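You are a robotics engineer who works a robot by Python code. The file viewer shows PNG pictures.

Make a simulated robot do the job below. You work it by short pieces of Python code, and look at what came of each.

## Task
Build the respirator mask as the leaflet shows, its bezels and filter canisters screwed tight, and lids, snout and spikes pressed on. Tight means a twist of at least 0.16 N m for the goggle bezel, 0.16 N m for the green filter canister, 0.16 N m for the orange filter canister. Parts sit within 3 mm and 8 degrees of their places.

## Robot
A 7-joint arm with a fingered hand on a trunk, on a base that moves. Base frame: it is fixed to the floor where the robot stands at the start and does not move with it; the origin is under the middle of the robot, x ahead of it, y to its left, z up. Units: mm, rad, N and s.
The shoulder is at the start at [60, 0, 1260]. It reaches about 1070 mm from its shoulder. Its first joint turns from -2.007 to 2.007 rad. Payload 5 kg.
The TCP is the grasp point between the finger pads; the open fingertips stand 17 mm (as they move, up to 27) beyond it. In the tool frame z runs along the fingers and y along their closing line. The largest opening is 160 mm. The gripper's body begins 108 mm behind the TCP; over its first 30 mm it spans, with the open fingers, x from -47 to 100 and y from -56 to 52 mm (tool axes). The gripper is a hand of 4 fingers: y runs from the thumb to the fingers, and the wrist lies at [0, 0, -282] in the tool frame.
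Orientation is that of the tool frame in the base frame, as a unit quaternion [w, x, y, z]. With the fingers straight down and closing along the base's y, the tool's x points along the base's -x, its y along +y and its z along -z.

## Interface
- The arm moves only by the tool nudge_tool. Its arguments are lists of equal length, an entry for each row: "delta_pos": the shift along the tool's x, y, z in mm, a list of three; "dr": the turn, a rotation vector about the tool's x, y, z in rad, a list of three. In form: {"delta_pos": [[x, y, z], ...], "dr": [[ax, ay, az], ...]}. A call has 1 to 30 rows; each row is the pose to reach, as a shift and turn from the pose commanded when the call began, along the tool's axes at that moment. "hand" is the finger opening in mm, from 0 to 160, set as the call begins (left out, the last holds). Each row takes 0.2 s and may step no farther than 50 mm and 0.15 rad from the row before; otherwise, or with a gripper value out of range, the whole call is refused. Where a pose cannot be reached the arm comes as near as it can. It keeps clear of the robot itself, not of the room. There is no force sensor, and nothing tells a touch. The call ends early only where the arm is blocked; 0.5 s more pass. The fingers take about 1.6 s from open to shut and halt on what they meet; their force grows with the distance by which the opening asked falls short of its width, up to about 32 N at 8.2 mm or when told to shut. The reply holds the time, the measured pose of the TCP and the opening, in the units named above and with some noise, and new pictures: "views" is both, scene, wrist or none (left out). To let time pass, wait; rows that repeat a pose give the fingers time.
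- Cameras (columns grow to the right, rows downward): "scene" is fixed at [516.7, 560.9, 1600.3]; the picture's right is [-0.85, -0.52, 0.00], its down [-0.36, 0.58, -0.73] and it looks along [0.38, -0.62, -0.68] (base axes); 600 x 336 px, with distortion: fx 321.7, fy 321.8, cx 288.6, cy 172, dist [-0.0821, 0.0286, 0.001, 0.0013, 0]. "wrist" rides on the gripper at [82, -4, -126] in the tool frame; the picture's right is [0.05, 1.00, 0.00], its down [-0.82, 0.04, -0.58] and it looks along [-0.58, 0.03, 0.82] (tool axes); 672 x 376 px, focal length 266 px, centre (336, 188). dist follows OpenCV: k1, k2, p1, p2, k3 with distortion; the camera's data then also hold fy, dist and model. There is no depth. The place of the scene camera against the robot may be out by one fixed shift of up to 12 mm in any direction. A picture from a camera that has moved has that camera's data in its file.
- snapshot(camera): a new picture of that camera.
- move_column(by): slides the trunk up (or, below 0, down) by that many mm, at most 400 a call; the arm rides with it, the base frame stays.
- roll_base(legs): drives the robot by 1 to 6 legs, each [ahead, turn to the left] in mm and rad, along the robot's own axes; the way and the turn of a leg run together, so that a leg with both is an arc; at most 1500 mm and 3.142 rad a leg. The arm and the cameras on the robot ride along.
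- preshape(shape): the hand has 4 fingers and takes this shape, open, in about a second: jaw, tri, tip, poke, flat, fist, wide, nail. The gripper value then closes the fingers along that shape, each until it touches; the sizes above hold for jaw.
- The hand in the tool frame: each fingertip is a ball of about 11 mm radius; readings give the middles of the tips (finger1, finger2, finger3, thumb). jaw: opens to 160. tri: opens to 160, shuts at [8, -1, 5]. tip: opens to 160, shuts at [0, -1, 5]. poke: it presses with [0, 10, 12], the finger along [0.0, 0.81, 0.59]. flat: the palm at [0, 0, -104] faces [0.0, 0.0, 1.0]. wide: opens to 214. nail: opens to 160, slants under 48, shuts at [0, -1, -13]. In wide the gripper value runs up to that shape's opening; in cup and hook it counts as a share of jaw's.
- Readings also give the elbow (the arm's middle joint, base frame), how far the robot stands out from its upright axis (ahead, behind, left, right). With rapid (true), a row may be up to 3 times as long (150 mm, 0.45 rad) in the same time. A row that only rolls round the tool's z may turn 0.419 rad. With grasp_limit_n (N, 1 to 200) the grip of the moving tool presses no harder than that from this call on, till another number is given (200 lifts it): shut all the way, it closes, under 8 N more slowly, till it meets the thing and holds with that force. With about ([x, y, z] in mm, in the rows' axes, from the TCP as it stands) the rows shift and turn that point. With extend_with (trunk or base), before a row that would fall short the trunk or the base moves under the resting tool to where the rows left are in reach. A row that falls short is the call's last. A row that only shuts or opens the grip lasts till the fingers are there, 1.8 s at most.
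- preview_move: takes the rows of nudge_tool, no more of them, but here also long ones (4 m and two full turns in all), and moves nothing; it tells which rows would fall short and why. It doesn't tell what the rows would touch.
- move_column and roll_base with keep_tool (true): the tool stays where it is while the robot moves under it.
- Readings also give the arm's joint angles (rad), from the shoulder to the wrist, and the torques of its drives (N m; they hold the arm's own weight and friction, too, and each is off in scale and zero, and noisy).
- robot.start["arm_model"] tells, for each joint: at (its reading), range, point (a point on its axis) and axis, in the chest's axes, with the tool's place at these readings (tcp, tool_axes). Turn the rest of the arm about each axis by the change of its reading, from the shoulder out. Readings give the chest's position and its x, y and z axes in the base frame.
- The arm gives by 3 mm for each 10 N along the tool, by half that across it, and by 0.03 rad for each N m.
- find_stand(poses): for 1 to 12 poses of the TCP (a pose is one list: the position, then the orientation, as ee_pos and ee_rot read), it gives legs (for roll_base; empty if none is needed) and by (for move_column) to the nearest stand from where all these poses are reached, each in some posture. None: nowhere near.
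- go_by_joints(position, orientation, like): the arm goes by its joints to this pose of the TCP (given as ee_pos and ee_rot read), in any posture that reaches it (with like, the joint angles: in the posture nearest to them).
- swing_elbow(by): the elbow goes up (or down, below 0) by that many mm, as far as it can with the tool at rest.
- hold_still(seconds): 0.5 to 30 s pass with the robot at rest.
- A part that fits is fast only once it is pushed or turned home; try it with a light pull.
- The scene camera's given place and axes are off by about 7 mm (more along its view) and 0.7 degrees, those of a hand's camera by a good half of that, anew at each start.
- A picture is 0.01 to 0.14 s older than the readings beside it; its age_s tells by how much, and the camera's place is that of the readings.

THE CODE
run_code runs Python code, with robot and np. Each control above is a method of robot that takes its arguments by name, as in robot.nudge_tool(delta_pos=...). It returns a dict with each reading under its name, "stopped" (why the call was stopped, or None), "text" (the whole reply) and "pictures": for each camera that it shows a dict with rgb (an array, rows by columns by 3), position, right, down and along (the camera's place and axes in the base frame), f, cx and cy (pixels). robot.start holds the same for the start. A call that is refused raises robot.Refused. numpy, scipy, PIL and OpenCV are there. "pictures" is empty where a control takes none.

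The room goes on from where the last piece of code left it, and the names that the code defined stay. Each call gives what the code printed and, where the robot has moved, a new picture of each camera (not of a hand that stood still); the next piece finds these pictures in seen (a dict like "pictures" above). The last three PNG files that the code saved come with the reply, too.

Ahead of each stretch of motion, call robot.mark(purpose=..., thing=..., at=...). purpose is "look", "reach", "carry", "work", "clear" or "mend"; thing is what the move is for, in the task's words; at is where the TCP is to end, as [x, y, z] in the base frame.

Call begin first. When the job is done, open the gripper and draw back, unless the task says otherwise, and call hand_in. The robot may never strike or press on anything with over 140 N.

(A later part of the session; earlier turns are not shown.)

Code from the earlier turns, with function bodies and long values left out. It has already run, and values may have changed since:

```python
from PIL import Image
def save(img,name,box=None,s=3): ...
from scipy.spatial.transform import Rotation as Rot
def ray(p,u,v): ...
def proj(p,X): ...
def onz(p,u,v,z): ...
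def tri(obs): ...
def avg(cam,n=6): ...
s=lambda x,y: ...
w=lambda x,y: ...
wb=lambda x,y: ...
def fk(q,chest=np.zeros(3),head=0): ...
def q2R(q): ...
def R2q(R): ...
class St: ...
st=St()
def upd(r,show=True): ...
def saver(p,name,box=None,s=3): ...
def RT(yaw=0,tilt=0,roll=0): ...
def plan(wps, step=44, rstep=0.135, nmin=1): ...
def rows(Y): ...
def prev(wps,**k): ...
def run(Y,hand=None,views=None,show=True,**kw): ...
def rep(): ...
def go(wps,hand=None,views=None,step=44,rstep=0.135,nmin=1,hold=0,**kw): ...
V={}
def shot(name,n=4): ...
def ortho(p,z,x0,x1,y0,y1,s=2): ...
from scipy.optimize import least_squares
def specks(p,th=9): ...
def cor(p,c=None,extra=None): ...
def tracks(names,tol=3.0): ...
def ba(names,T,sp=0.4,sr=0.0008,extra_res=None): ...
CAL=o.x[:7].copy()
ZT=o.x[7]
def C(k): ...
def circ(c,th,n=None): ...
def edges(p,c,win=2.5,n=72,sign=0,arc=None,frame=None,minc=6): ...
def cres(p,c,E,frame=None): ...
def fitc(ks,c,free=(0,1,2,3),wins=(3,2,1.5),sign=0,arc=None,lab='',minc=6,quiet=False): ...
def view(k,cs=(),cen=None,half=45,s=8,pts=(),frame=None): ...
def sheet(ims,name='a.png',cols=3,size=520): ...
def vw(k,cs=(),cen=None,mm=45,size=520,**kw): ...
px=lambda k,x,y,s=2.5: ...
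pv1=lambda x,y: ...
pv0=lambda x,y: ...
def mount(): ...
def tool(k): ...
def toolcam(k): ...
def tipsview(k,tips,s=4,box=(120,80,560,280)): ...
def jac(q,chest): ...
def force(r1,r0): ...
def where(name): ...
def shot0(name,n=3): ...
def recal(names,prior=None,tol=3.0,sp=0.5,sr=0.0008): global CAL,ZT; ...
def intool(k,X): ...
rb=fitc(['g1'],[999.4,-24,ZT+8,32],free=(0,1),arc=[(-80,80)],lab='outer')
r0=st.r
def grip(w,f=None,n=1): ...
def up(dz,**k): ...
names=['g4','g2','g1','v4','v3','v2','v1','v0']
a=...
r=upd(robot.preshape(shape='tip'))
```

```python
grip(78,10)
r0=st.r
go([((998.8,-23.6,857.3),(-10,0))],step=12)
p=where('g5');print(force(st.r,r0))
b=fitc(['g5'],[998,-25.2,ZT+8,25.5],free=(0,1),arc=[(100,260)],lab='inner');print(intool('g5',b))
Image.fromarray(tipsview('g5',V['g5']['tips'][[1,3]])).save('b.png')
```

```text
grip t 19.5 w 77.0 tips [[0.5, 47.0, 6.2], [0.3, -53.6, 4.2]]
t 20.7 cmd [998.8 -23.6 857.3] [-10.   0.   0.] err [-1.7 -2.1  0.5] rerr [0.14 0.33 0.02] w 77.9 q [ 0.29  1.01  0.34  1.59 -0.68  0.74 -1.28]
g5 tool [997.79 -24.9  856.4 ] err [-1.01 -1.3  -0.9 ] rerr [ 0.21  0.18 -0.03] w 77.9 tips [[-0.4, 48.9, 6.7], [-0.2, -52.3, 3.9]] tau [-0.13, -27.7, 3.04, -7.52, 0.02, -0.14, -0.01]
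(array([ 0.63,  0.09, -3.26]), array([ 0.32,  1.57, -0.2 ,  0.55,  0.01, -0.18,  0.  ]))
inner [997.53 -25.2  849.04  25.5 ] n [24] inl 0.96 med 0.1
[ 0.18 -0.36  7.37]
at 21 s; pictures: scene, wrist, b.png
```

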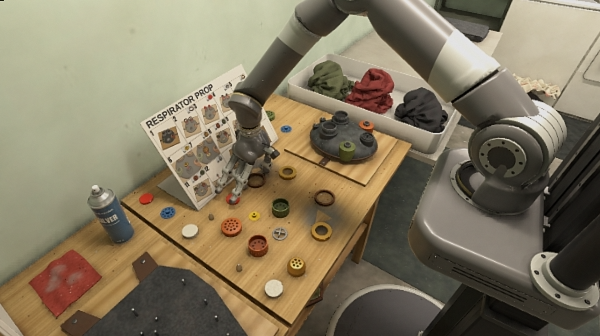

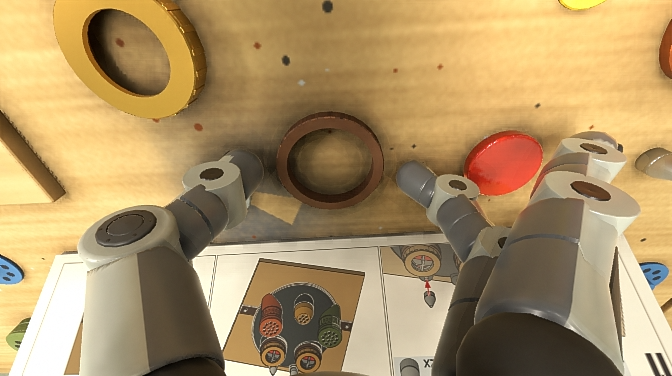

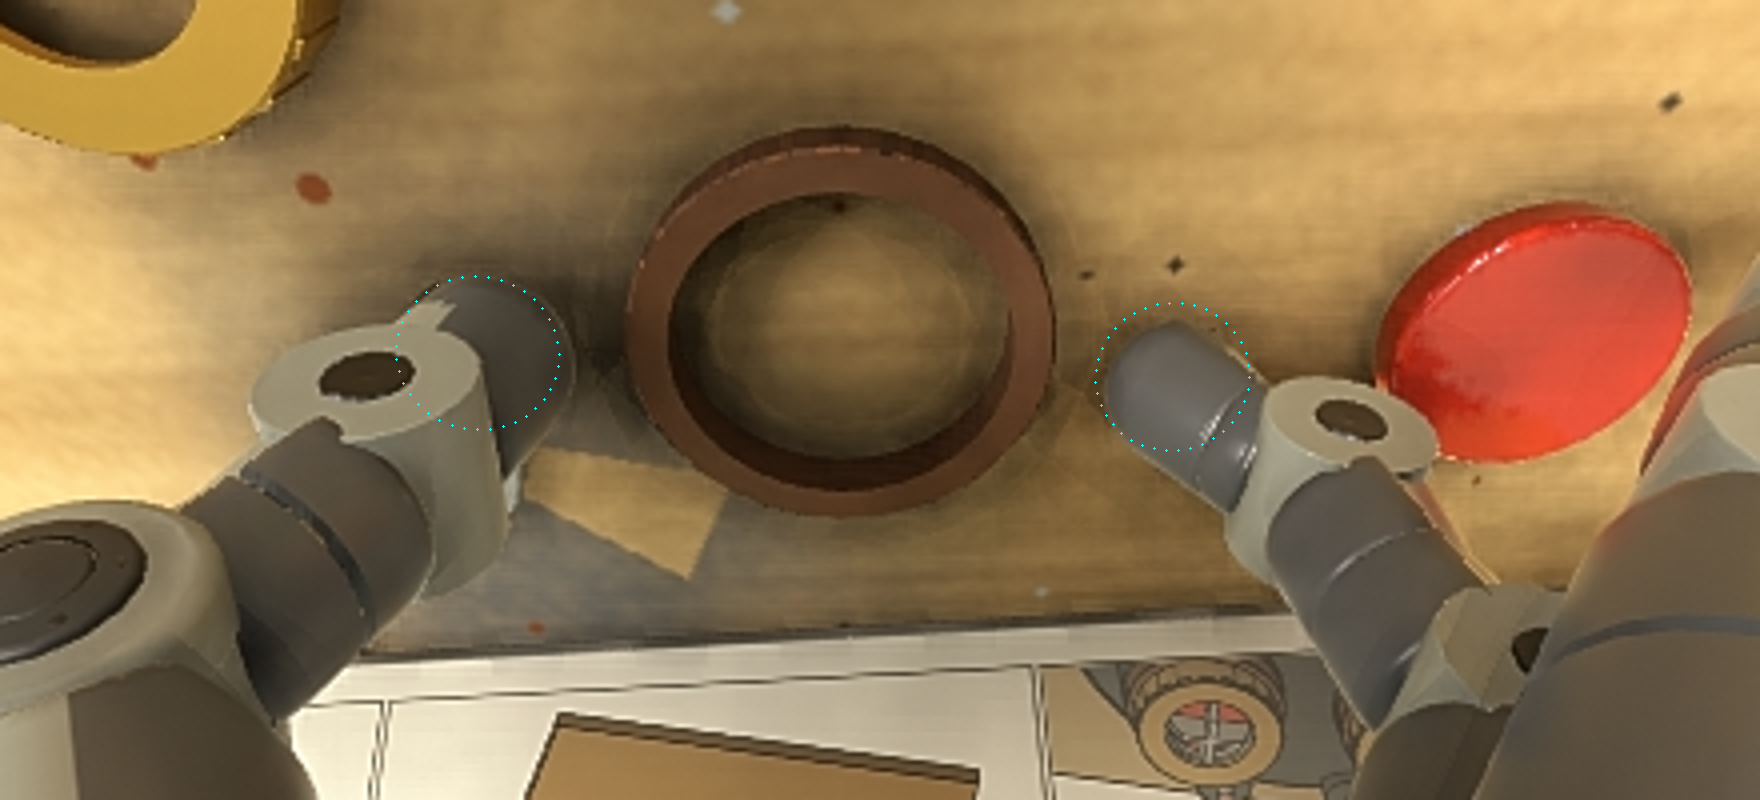

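```python
robot.mark(purpose='reach',thing='first goggle gasket ring',at=[998,-25,857])
grip(0,10)
p=where('g6')
if st.w>55:
    robot.mark(purpose='carry',thing='first goggle gasket ring',at=[870,-382,940])
    up(30,step=12)
    p=where('g7')
    sheet([vw(k,cen=tool(k)[0]-[0,0,9],mm=60,size=700) for k in('g6','g7')],cols=2,size=700)
```

```text
grip t 21.8 w 59.3 tips [[0.1, 41.2, 5.8], [0.0, -41.7, 4.8]]
g6 tool [998.19 -24.4  858.17] err [-0.61 -0.8   0.87] rerr [ 0.02  0.09 -0.02] w 59.3 tips [[0.1, 41.2, 5.8], [0.0, -41.7, 4.8]] tau [-1.18, -27.81, 2.68, -6.81, -0.02, 0.06, 0.03]
t 23.1 cmd [998.8 -23.6 887.3] [-10.   0.   0.] err [-1.1 -0.5 -0.3] rerr [ 0.03  0.34 -0.1 ] w 33.5 q [ 0.3   0.95  0.36  1.61 -0.68  0.79 -1.31]
g7 tool [998.56 -24.33 887.82] err [-0.24 -0.73  0.52] rerr [ 0.03  0.15 -0.05] w 33.5 tips [[0.4, 25.4, 5.6], [0.0, -29.2, 3.8]] tau [-0.5, -28.97, 3.17, -8.4, -0.02, 0.09, -0.05]
at 24 s; pictures: scene, wrist, a.png
```

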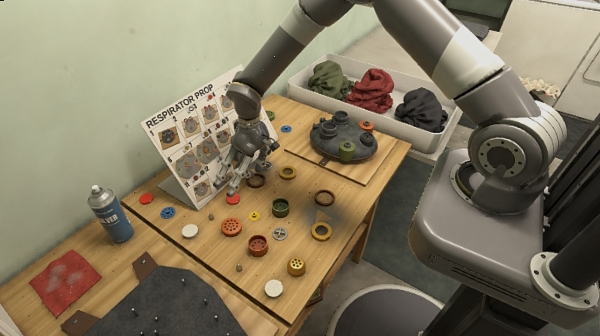

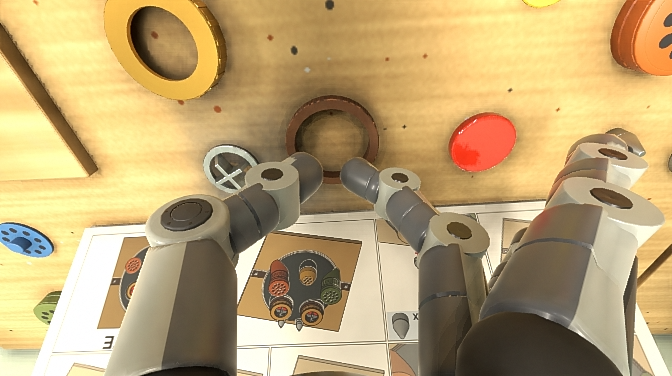

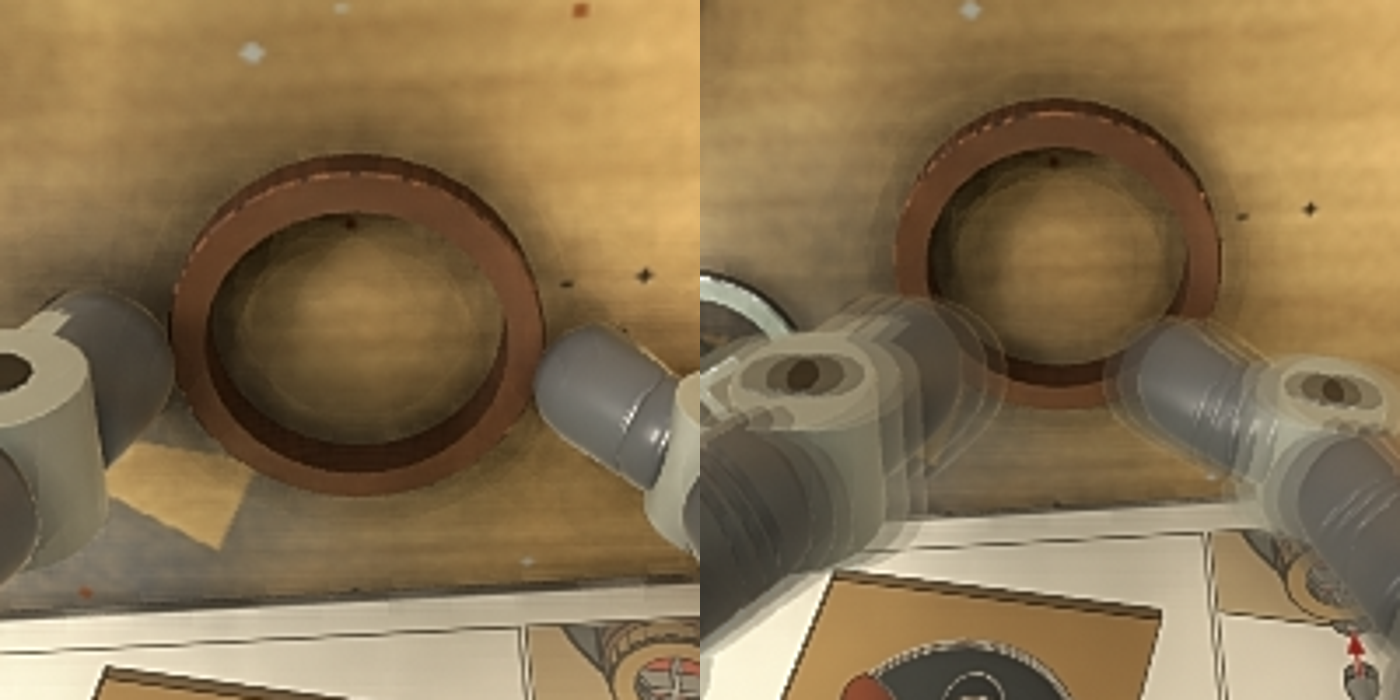

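```python
names=['g7','g5','g4','g2','g1','v4','v3','v2','v1','v0']
recal(names,lambda c,z:np.array([(c[3]-2.3)/0.5]),sp=0.7,sr=0.0012)
ks=['g1','g2','g4','g5']
a=fitc(ks,[998,-25.2,ZT+8,25.5],arc=[(100,260)],lab='inner top')
b=fitc(ks,[*a[:2],ZT,25.5],free=(2,),arc=[(-50,50)],lab='inner bottom',sign=-1)
c=fitc(ks,[*a[:3],32],free=(2,3),arc=[(-60,60)],lab='outer top',sign=1)
d=fitc(ks,[*a[:2],ZT,c[3]],free=(2,),arc=[(130,230)],lab='outer bottom',sign=1)
def onx(k,u,v,x=0):
    o,d=ray(toolcam(k),u,v);return o+d*(x-o[0])/d[0]
def zoom(k,box,s): return np.array(Image.fromarray(V[k]['rgb']).crop(box).resize(((box[2]-box[0])*s,(box[3]-box[1])*s),Image.BICUBIC))
box=(200,135,480,225)
Image.fromarray(np.vstack([tipsview(k,V[k]['tips'][[1,3]],6,box) for k in('g3','g6')]+[zoom('g4',box,6)])).save('a.png')
sheet([vw(k,[a,b,c,d],size=700) for k in('g1','g5')],'b.png',2,700)
```

```text
rot deg [-0.43 -0.01 -0.17] shift [ 2.28  0.51 -1.3 ] f 0.0024 z 840.81 sd [0.08 0.06 0.09 0.49 1.56 1.76 0.23 1.81] med res 0.22
g7 [-0.02 -0.04 -0.  ] [-0.64 -0.51 -0.77] 15
g5 [0.04 0.04 0.04] [0.32 0.14 1.04] 11
g4 [ 0.03 -0.1  -0.04] [ 0.12 -0.55  0.4 ] 15
g2 [ 0.02  0.01 -0.1 ] [0.59 0.41 0.7 ] 10
g1 [-0.07  0.01  0.11] [-1.19 -0.14 -0.26] 11
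v4 [-0.01 -0.01 -0.07] [ 0.63  0.5  -0.44] 19
v3 [-0.07  0.03  0.08] [-0.32  0.44 -0.26] 22
v2 [ 0.02 -0.   -0.03] [ 0.33 -0.6  -0.01] 36
v1 [0.02 0.   0.01] [ 0.02  0.34 -0.24] 32
v0 [-0.01  0.01  0.01] [-0.17 -0.1   0.08] 8
inner top [998.14 -25.36 849.69  25.6 ] n [31, 25, 27, 24] inl 0.97 med 0.1
inner bottom [998.14 -25.36 840.94  25.5 ] n [20, 18, 20, 20] inl 0.94 med 0.12
outer top [998.14 -25.36 849.05  31.84] n [24, 24, 7, 24] inl 0.94 med 0.13
outer bottom [998.14 -25.36 841.53  31.84] n [20, 20, 20, 20] inl 1.0 med 0.12
at 24 s; pictures: a.png, b.png
```

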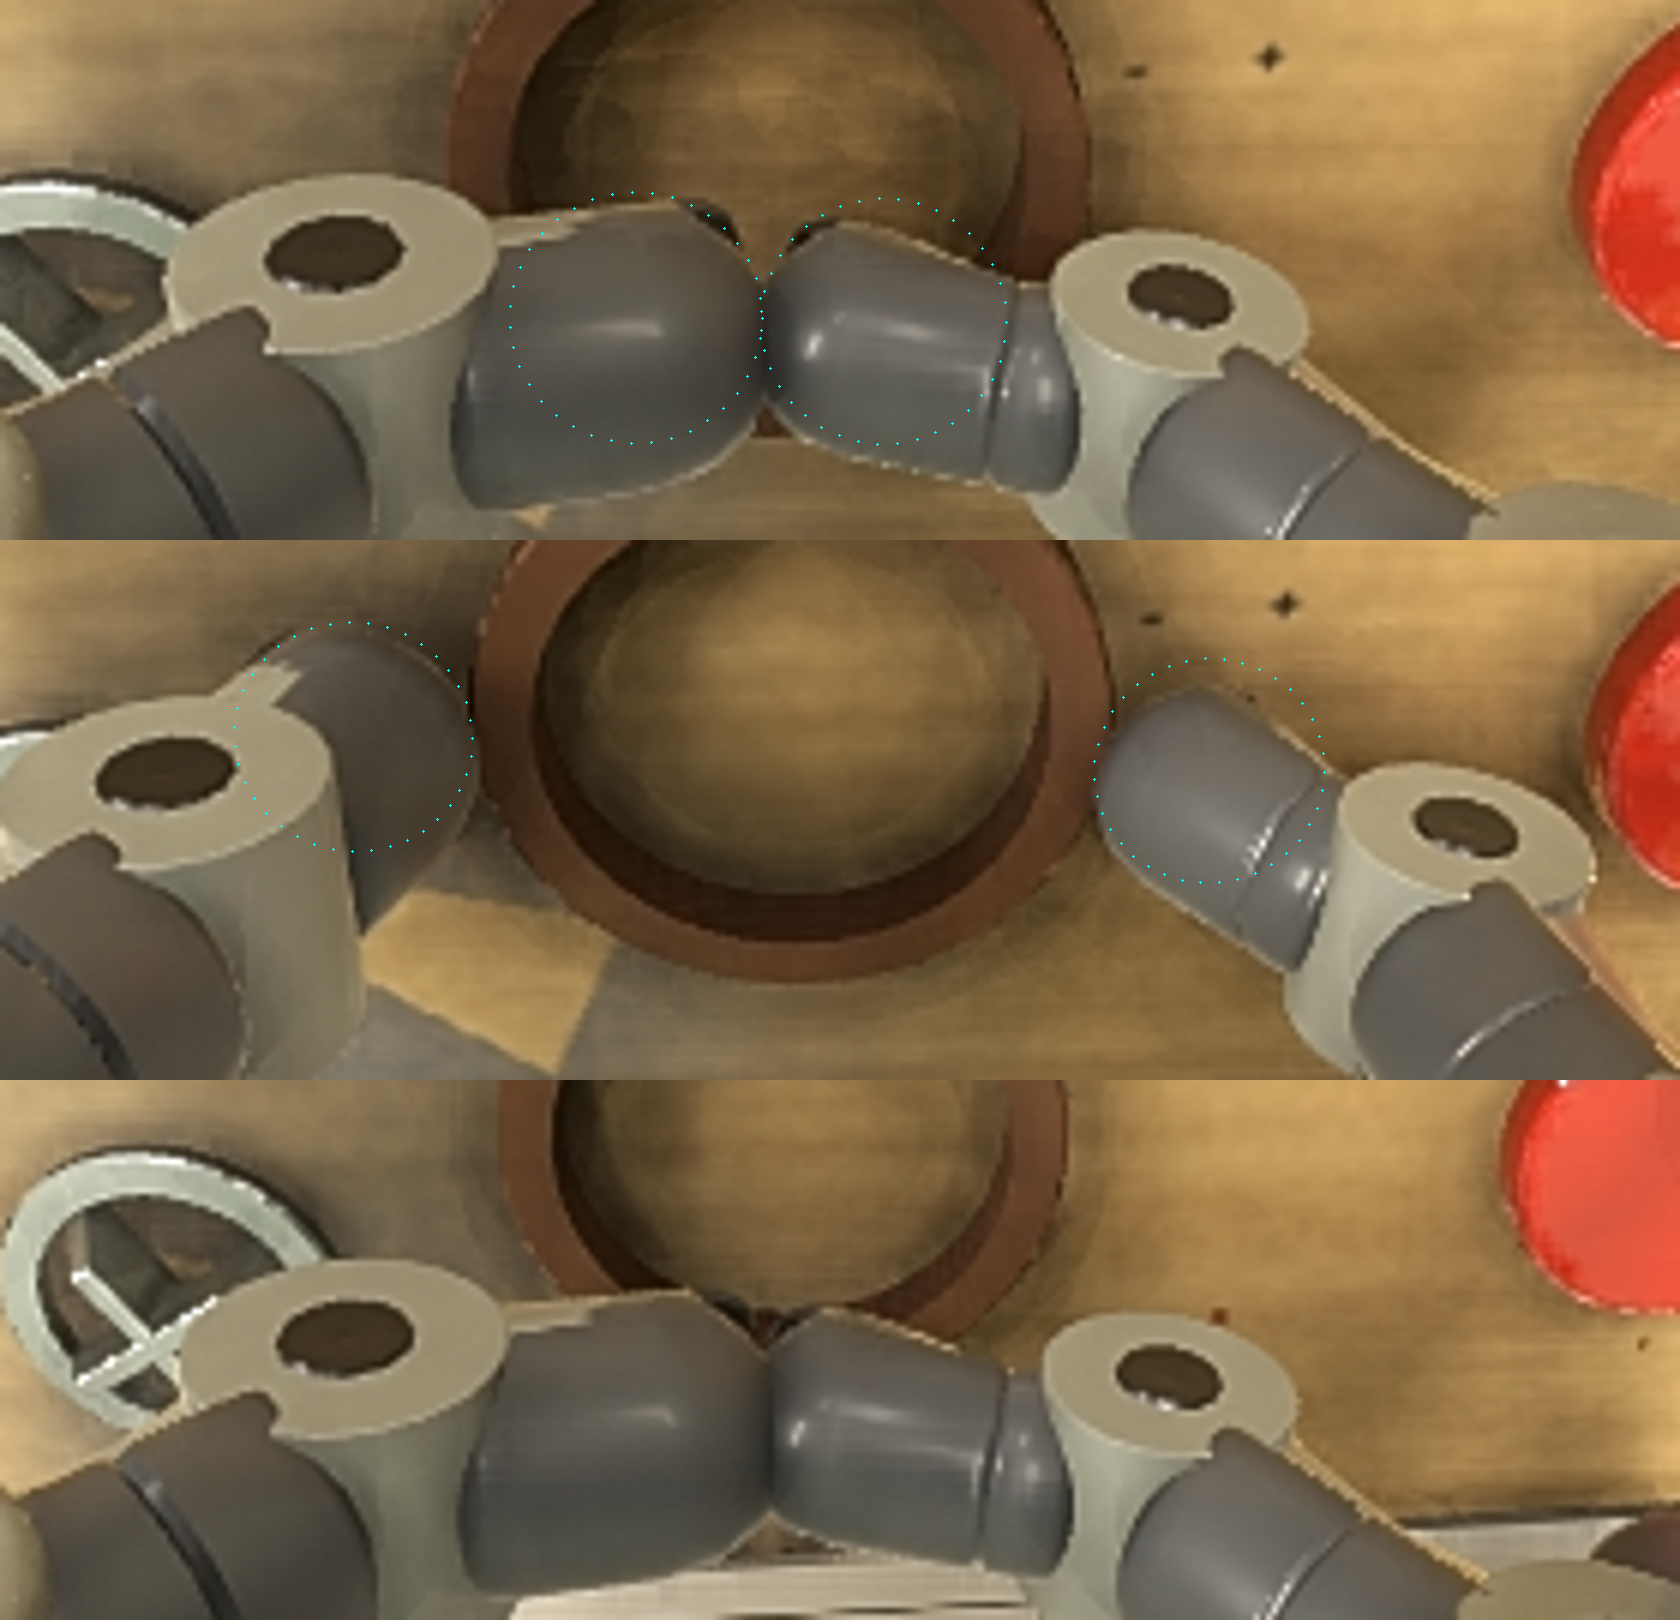

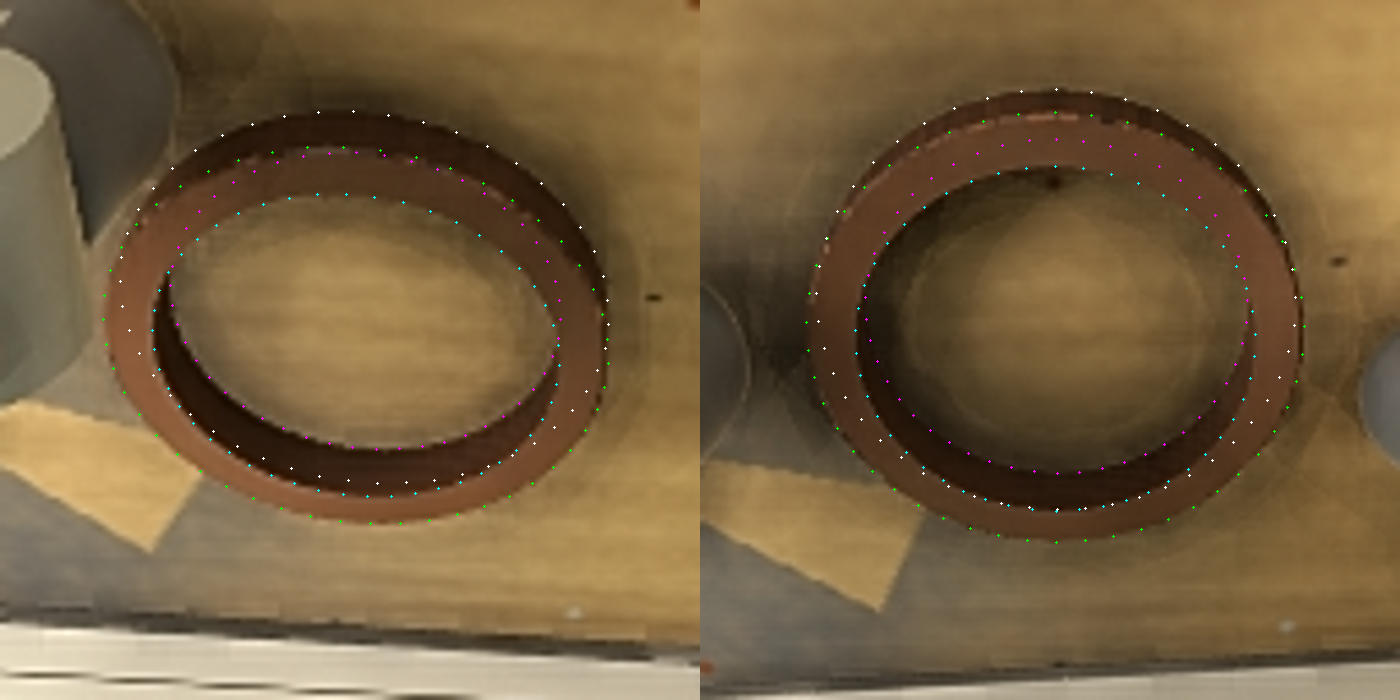

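```python
for k in ('g2','g3','g4','g5','g6','g7'): print(k,V[k]['tips'].tolist())
f=lambda k,x,y,xx:onx(k,200+(x+.5)/6-.5,135+(y+.5)/6-.5,xx)
print('g3 hubs',f('g3',335,253,12),f('g3',1180,297,10),'nails',f('g3',725,220,0),f('g3',800,232,0),f('g3',725,220,4),f('g3',800,232,4))
print('g4 hubs',f('g4',345,258,12),f('g4',1168,297,10),'nails',f('g4',742,228,0),f('g4',785,240,0),f('g4',742,228,4),f('g4',785,240,4))
print('g6 hubs',f('g6',166,232,12),f('g6',1466,288,10))
S2=avg('scene',6);saver(S2,'a.png',(200,120,310,215),12)
```

```text
g2 [[30.1, 124.5, -14.2], [0.1, 53.5, 7.5], [-29.7, 124.0, -13.5], [0.4, -55.9, 4.3]]
g3 [[30.1, 124.5, -14.2], [-0.8, 8.8, -10.6], [-29.7, 124.0, -13.5], [0.2, -13.0, -13.1]]
g4 [[29.5, 97.9, 3.1], [-0.5, 6.4, -12.5], [-29.5, 97.7, 3.6], [-0.2, -12.9, -14.2]]
g5 [[30.1, 121.8, -11.1], [-0.4, 48.9, 6.7], [-30.8, 124.3, -14.3], [-0.2, -52.3, 3.9]]
g6 [[29.8, 120.8, -10.7], [0.1, 41.2, 5.8], [-30.8, 124.3, -14.3], [0.0, -41.7, 4.8]]
g7 [[29.3, 123.8, -13.3], [0.4, 25.4, 5.6], [-30.2, 124.6, -13.9], [0.0, -29.2, 3.8]]
g3 hubs [ 12.   -35.47 -22.66] [ 10.    31.81 -20.46] nails [ 0.   -6.07  3.81] [0.   1.19 2.29] [ 4.   -5.85 -2.52] [ 4.    1.06 -3.97]
g4 hubs [ 12.   -34.55 -23.29] [ 10.    30.82 -20.53] nails [ 0.   -4.38  2.52] [ 0.   -0.22  0.76] [ 4.   -4.24 -3.75] [ 4.   -0.28 -5.42]
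g6 hubs [ 12.   -49.14 -20.8 ] [ 10.    56.42 -17.19]
at 24 s; pictures: a.png
```

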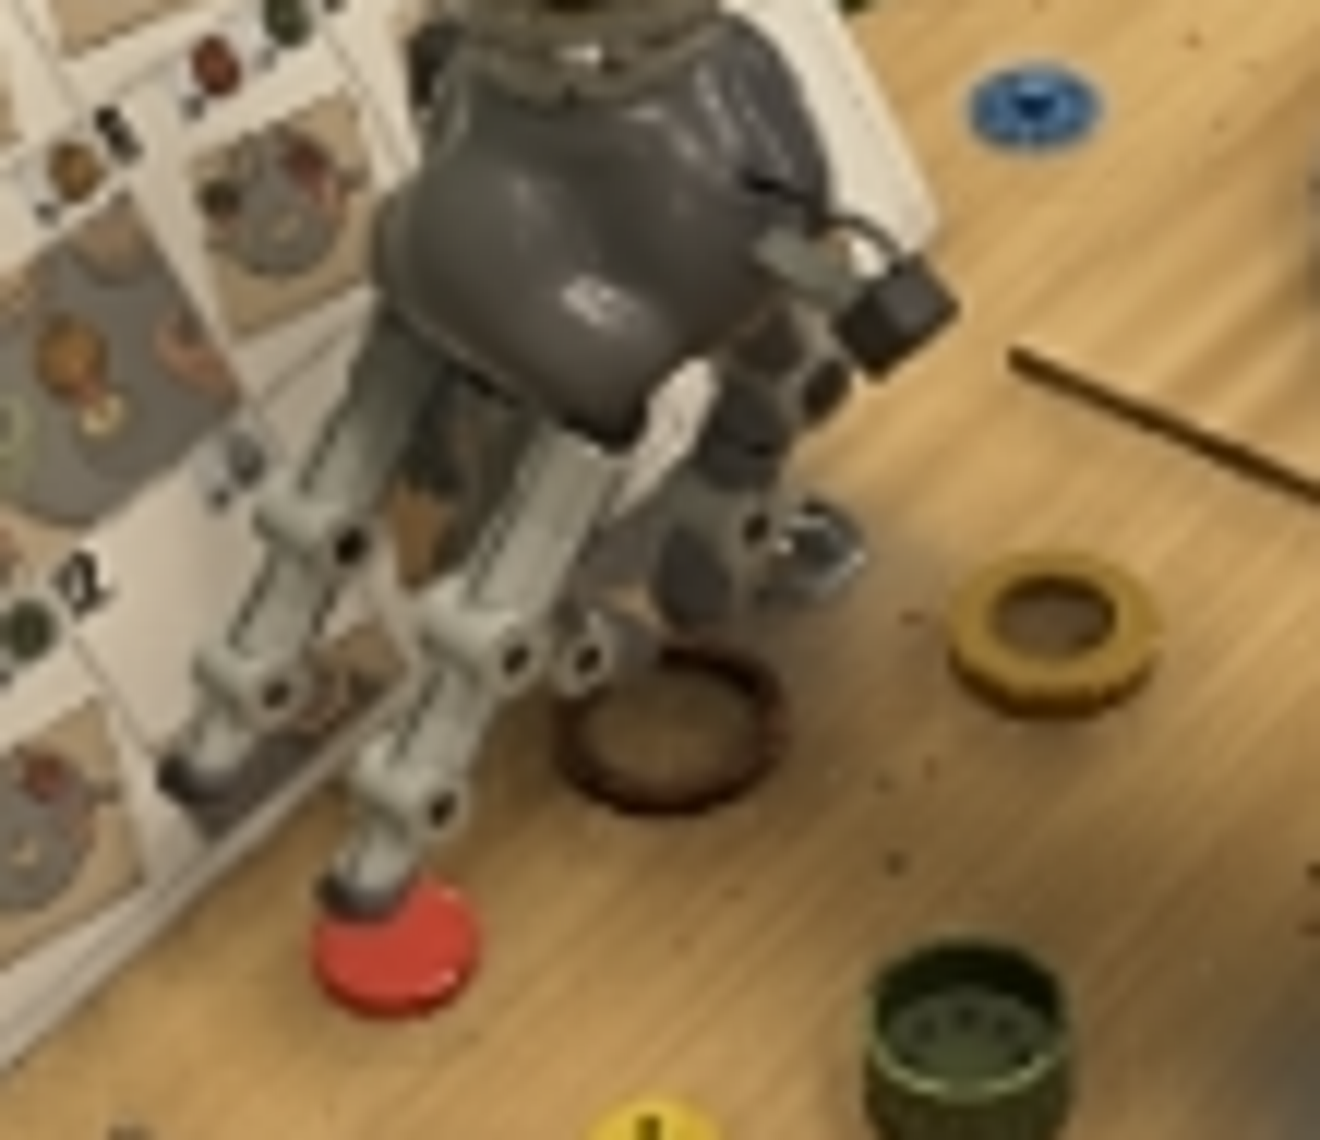

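```python
robot.mark(purpose='mend',thing='first goggle gasket ring, which slipped out',at=[998,-25,856])
grip(76,8)
r0=st.r
go([((998.9,-23.4,855.6),(-10,0,0.9))],step=14)
p=where('g8');print(force(st.r,r0))
grip(0,8)
r=upd(robot.hold_still(seconds=0.8),False);print(st.w,r['fingertips'])
p=where('g9')
box=(200,105,480,225)
Image.fromarray(np.vstack([tipsview(k,V[k]['tips'][[1,3]],6,box) for k in('g8','g9')])).save('a.png')
```

```text
grip t 25.4 w 74.7 tips [[0.0, 47.7, 5.2], [0.2, -50.7, 4.4]]
t 26.6 cmd [998.9 -23.4 855.6] [-10.    0.    0.9] err [-0.4 -2.2  2. ] rerr [-0.32  0.11 -0.1 ] w 74.7 q [ 0.29  1.01  0.35  1.59 -0.68  0.73 -1.29]
g8 tool [998.44 -25.04 857.73] err [-0.46 -1.64  2.13] rerr [-0.34  0.13 -0.02] w 74.7 tips [[0.0, 47.7, 5.2], [0.2, -50.7, 4.4]] tau [-0.59, -26.29, 2.47, -6.09, 0.05, -0.18, 0.0]
(array([ 0.44,  0.28, -6.44]), array([-0.08,  2.99, -0.75,  2.08,  0.03, -0.2 , -0.01]))
grip t 27.3 w 67.5 tips [[-0.8, 41.8, 5.6], [-0.4, -48.0, 4.2]]
60.9 [[29.6, 124.1, -14.6], [-0.1, 34.3, 6.4], [-30.2, 124.6, -13.9], [0.3, -49.5, 4.6]]
g9 tool [1000.38  -24.09  858.03] err [ 1.48 -0.69  2.43] rerr [-0.12 -0.03 -0.11] w 60.9 tips [[-0.1, 34.3, 6.4], [0.3, -49.5, 4.6]] tau [0.44, -25.66, 2.31, -6.33, -0.08, -0.16, -0.08]
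at 28 s; pictures: scene, wrist, a.png
```

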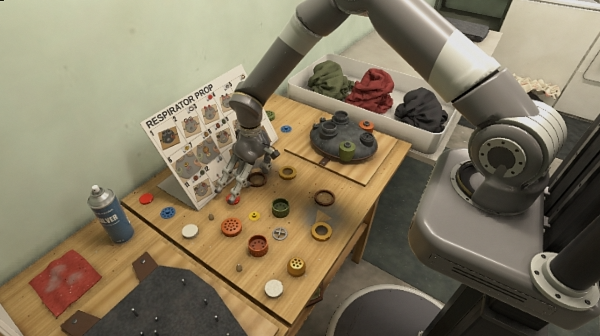

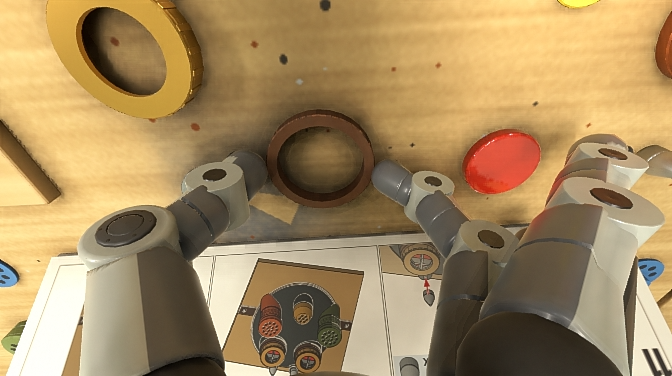

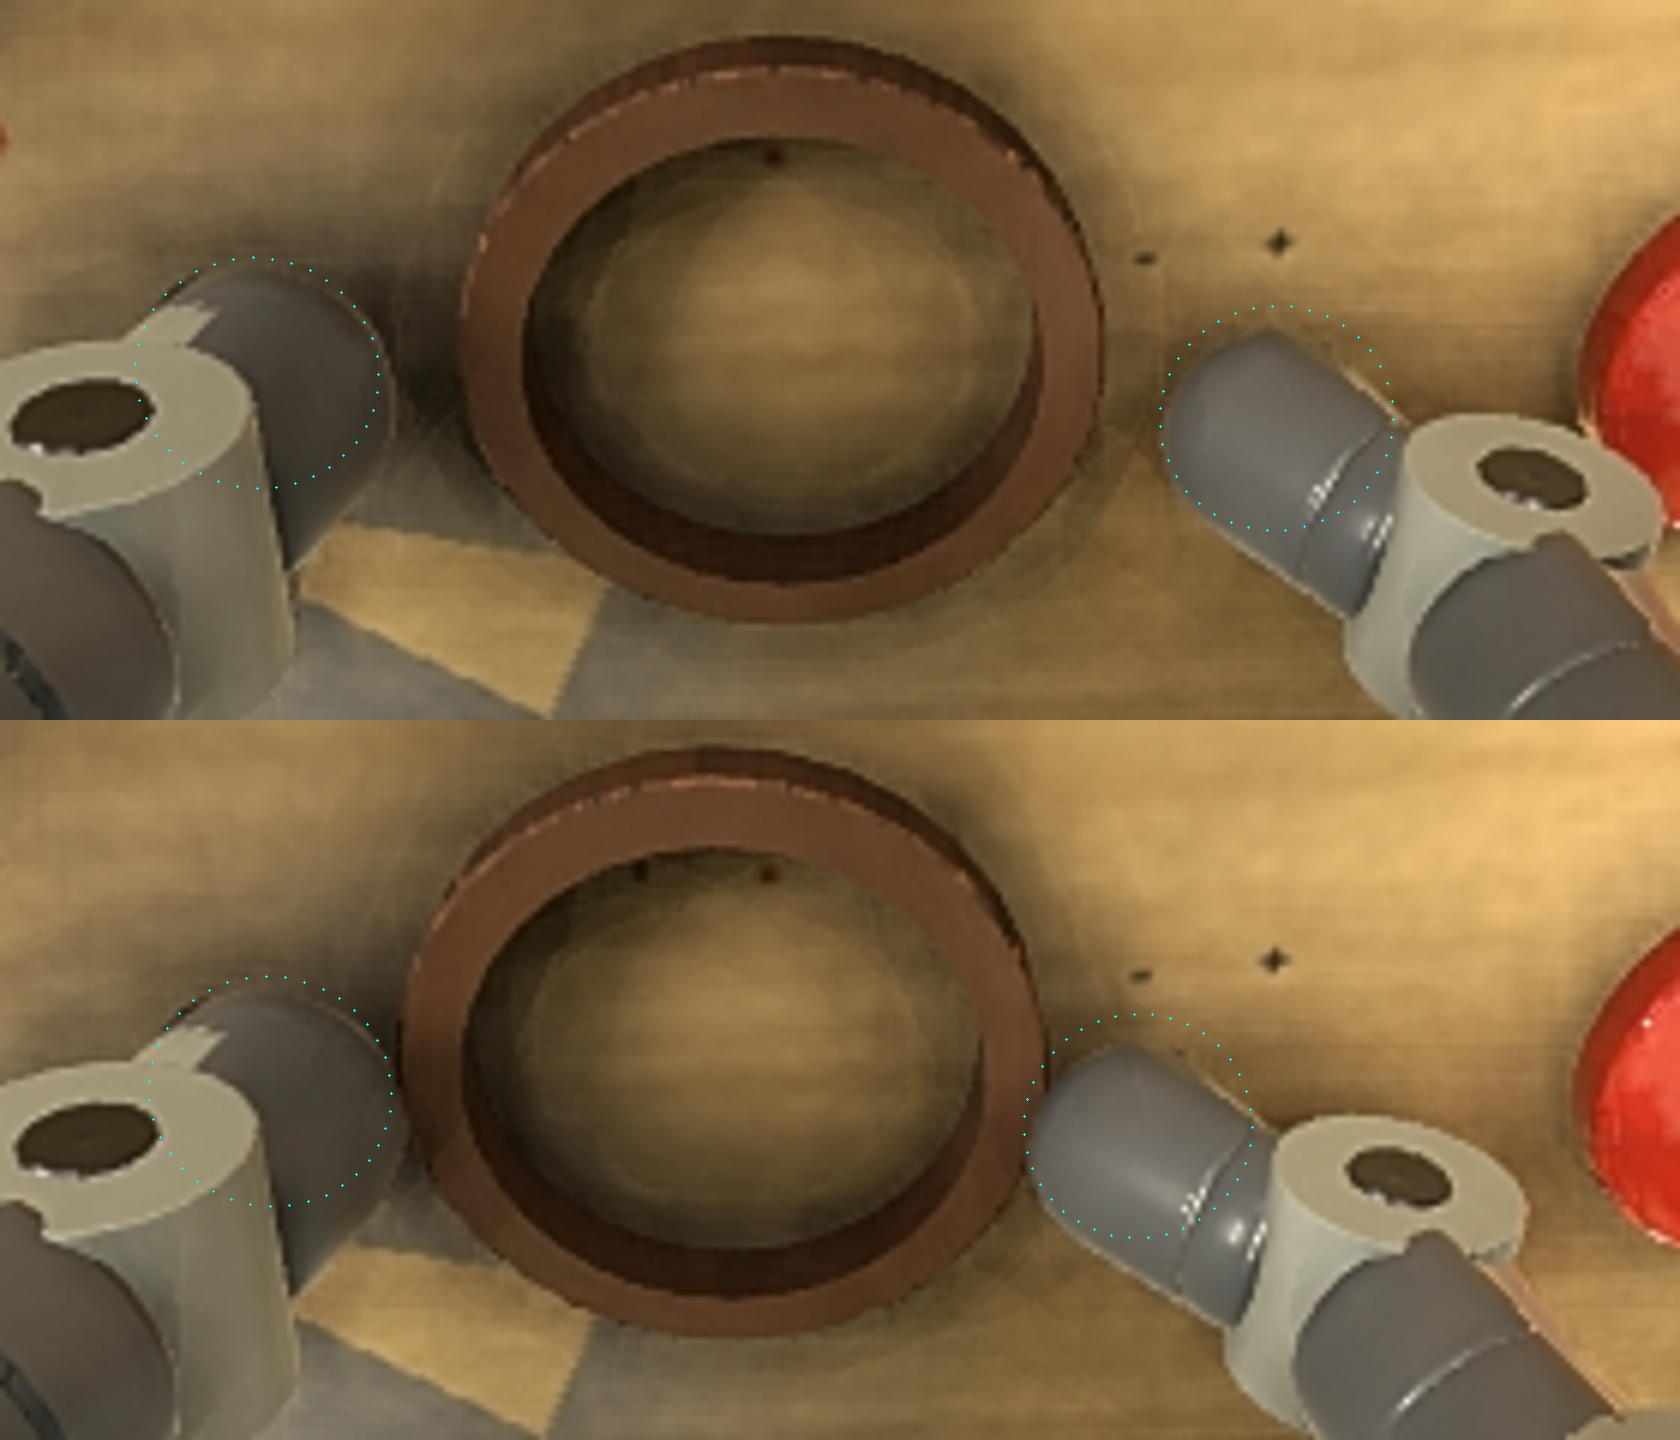

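```python
robot.mark(purpose='carry',thing='first goggle gasket ring',at=[870,-382,940])
up(12,step=3)
p=where('g10')
Image.fromarray(np.vstack([tipsview(k,V[k]['tips'][[1,3]],6,box) for k in('g10',)])).save('a.png')
```

```text
t 29.9 cmd [998.9 -23.4 867.6] [-10.    0.    0.9] err [-0.7 -1.4 -0.6] rerr [0.03 0.08 0.02] w 37.0 q [ 0.3   0.99  0.36  1.59 -0.67  0.75 -1.3 ]
g10 tool [999.36 -24.95 866.23] err [ 0.46 -1.55 -1.37] rerr [-0.03  0.04 -0.01] w 37.0 tips [[0.2, 19.9, 4.3], [-0.4, -37.6, 3.2]] tau [-0.37, -29.07, 3.52, -8.04, 0.05, 0.05, -0.04]
at 30 s; pictures: scene, wrist, a.png
```

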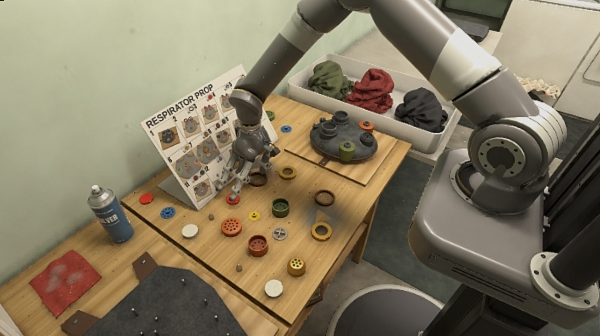

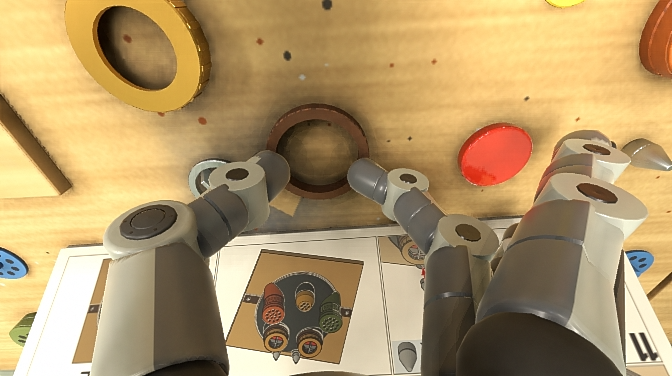

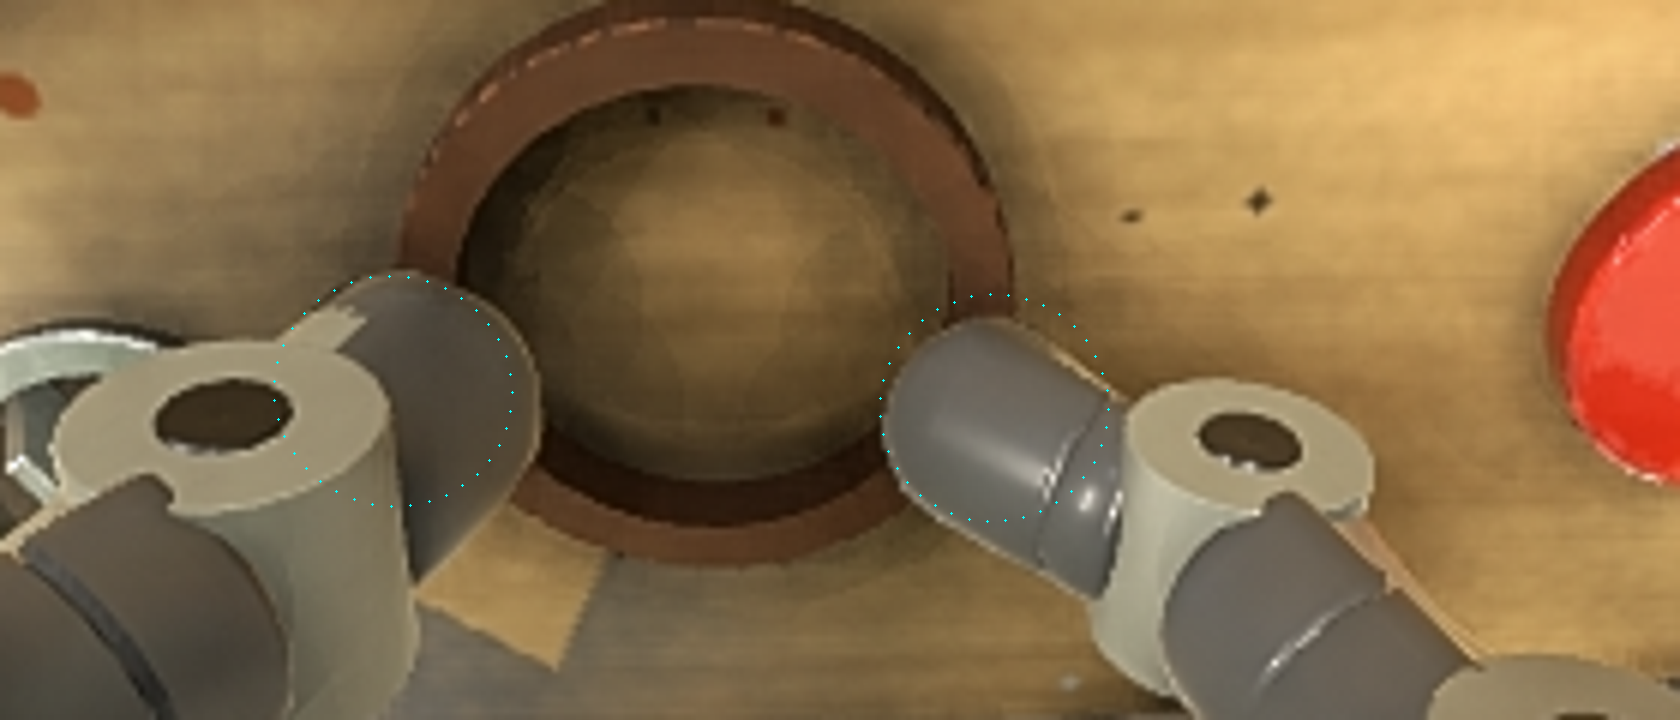

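```python
robot.mark(purpose='mend',thing='first goggle gasket ring, which slipped out',at=[1000,-10,884])
go([((999.5,-18,884),(-7,0,0))],hand=80,grasp_limit_n=200)
r=upd(robot.preshape(shape='nail'),False)
grip(64)
p=where('n64');print(st.r['fingertips'])
Image.fromarray(np.vstack([tipsview(k,V[k]['tips'][[1,3]],6,box) for k in('n64',)])).save('a.png')
```

```text
t 30.7 cmd [999.5 -18.  884. ] [-7.  0.  0.] err [-1.  -0.9  0.4] rerr [ 0.12  0.11 -0.45] w 78.1 q [ 0.3   0.96  0.36  1.6  -0.69  0.78 -1.33]
grip t 34.1 w 64.2 tips [[0.5, 36.7, -1.5], [-0.4, -42.9, 1.0]]
n64 tool [1000.14  -18.61  883.01] err [ 0.64 -0.61 -0.99] rerr [ 0.26  0.12 -0.45] w 64.2 tips [[0.5, 36.7, -1.5], [-0.4, -42.9, 1.0]] tau [-0.54, -29.27, 3.29, -8.08, 0.0, 0.0, 0.02]
[[30.0, 120.8, -11.9], [0.5, 36.7, -1.5], [-30.1, 121.0, -12.5], [-0.4, -42.9, 1.0]]
at 34 s; pictures: scene, wrist, a.png
```

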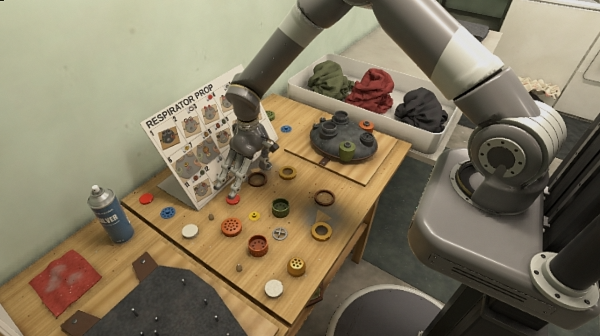

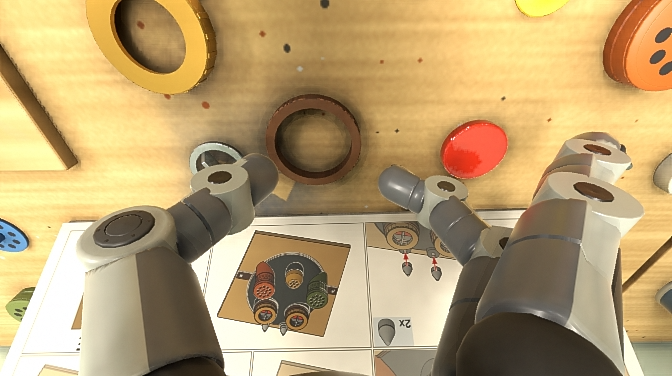

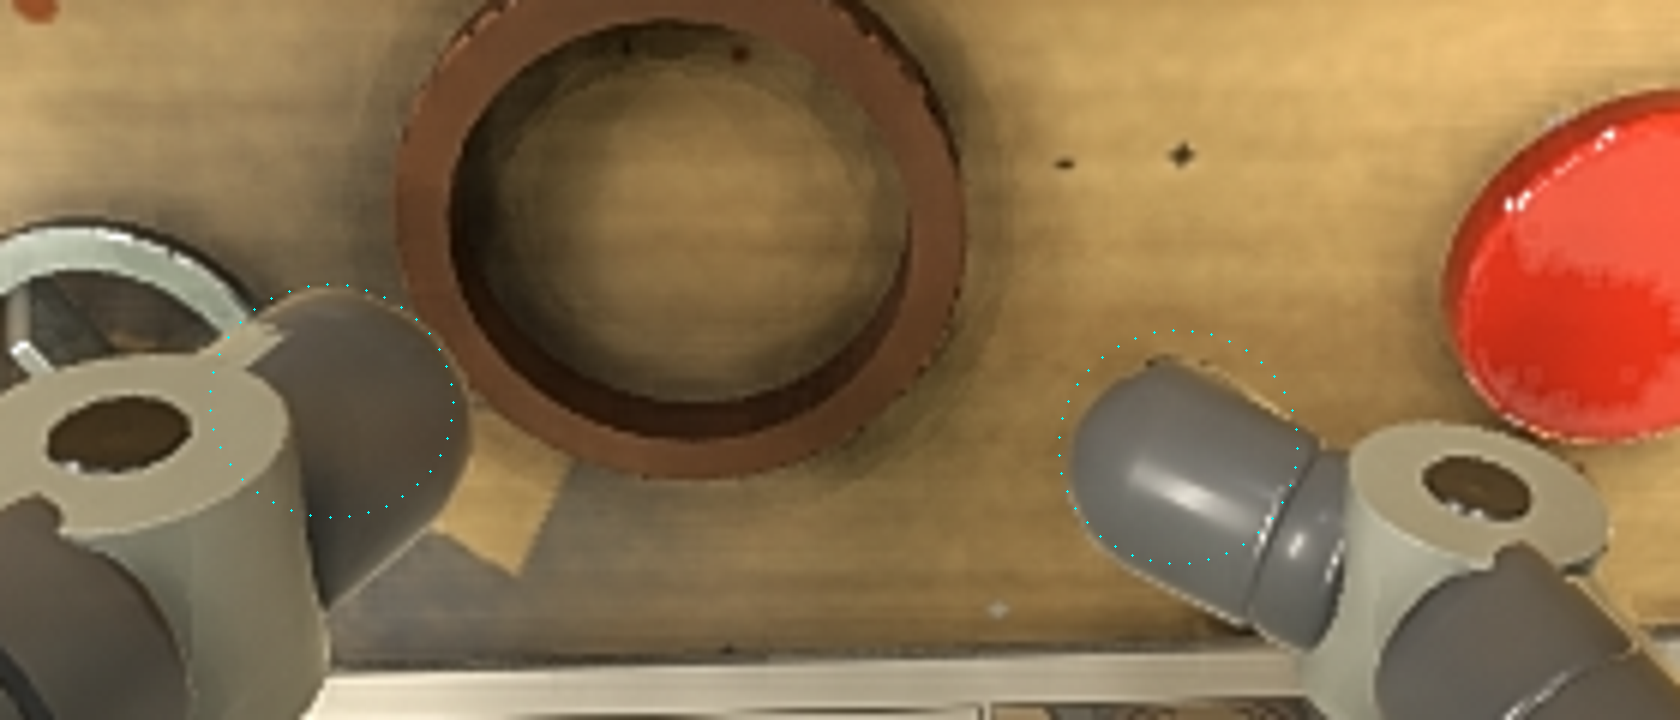

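```python
def loc(k,tol=3.0,quiet=False):
    p=V[k]
    if 'sp' not in p: p['sp']=specks(p)
    ex=np.zeros(6)
    for it in range(2):
        c=cor(p,CAL,ex);pr=[]
        for u,v,a in p['sp']:
            X=onz(c,u,v,ZT);d=np.linalg.norm(st.XY-X[:2],axis=1);j=d.argmin()
            if d[j]<(tol if it==0 else 1.2): pr.append((j,u,v))
        if len(pr)<3: print('loc: few',len(pr));return None
        pr=np.array(pr);Xs=np.c_[st.XY[pr[:,0].astype(int)],np.full(len(pr),ZT)]
        o=least_squares(lambda e:np.r_[e[:3]/0.0012,e[3:]/0.7,((proj(cor(p,CAL,e),Xs)-pr[:,1:])/0.25).ravel()],ex,loss='soft_l1',x_scale=[1e-3]*3+[1]*3);ex=o.x
    p['ex']=ex
    if not quiet: print('loc',k,len(pr),np.degrees(ex[:3]),ex[3:],'med',np.median(abs(o.fun[6:])).round(2))
    return ex
def toolw(k):
    # tool pose in the map frame
    p=V[k];tp,tR=tool(k);e=p.get('ex')
    if e is None: return tp,tR
    c=cor(p,CAL,None);Re=Rot.from_rotvec(e[:3]).as_matrix()
    return c['position']+e[3:]+Re@(tp-c['position']),Re@tR
for k in ('g8','g9','g10','n64'): loc(k)
for k in ('v4','g1','g2','g4','g5','g7','g8','g9','g10','n64'): print(k,toolw(k)[0]-V[k]['cp'],tool(k)[0]-V[k]['cp'],V[k]['ee']-V[k]['cp'])
rb=fitc(['n64'],[998,-32,849.6,25.6],free=(0,1),arc=[(100,260)],lab='inner top')
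yaw=-6;Rg=RT(yaw)
wall=rb[:3]+Rg[:,1]*28.75
tgt=wall+Rg[:,1]*2.2
print(tgt)
robot.mark(purpose='reach',thing='first goggle gasket ring, by its wall',at=[tgt[0],tgt[1],843])
go([((tgt[0]+0.5,tgt[1]+1,862),(yaw,0,0))],hand=18,step=8)
p=where('n18');print(st.r['fingertips'])
Image.fromarray(np.vstack([tipsview(k,V[k]['tips'][[1,3]],6,box) for k in('n18',)])).save('a.png')
```

```text
loc g8 8 [-0.03 -0.02 -0.1 ] [-0.19  0.87 -0.18] med 0.2
loc g9 8 [-0.04  0.01  0.02] [-1.83  0.21 -0.54] med 0.16
loc g10 10 [ 0.   -0.01 -0.01] [-0.8   0.41  0.03] med 0.26
loc n64 12 [-0.02 -0.01 -0.05] [-0.83 -0.44 -0.05] med 0.31
v4 [-0.9  -1.1  -1.06] [-1.56 -1.46 -0.64] [-1.6 -3.2 -0.3]
g1 [-0.21 -1.1  -1.19] [ 0.99 -0.96 -0.92] [-1.  -0.8 -0.5]
g2 [-0.41 -0.17 -0.89] [-0.95 -0.48 -1.57] [ 0.3 -1.2 -0.7]
g4 [-0.77 -1.07 -0.38] [-1.11 -0.55 -0.92] [-1.2 -2.4  0.3]
g5 [-0.78 -1.02  0.07] [-1.01 -1.3  -0.9 ] [-1.7 -2.1  0.5]
g7 [-0.78 -1.29 -0.19] [-0.24 -0.73  0.52] [-1.1 -0.5 -0.3]
g8 [-0.63 -0.98  1.98] [-0.46 -1.64  2.13] [-0.4 -2.2  2. ]
g9 [-0.36 -0.52  1.89] [ 1.48 -0.69  2.43] [-0.6 -1.1  2.6]
g10 [-0.31 -1.14 -1.33] [ 0.46 -1.55 -1.37] [-0.7 -1.4 -0.6]
n64 [-0.18 -1.16 -1.03] [ 0.64 -0.61 -0.99] [-1.2 -1.   0.3]
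inner top [996.62 -31.25 849.6   25.6 ] n [26] inl 1.0 med 0.07
[999.86  -0.47 849.6 ]
t 35.6 cmd [1000.36    0.53  862.  ] [-6.  0.  0.] err [-1.16 -2.43  0.6 ] rerr [ 0.01  0.23 -0.31] w 20.6 q [ 0.25  1.    0.35  1.59 -0.7   0.75 -1.3 ]
n18 tool [999.42  -0.17 861.22] err [-0.93 -0.69 -0.78] rerr [-0.2   0.14 -0.15] w 20.6 tips [[0.1, 18.8, -11.4], [0.8, -25.3, -14.0]] tau [-0.05, -30.17, 3.23, -7.48, 0.04, -0.06, 0.04]
[[30.0, 120.8, -11.9], [0.1, 18.8, -11.4], [-29.6, 120.1, -11.3], [0.8, -25.3, -14.0]]
at 36 s; pictures: scene, wrist, a.png
```

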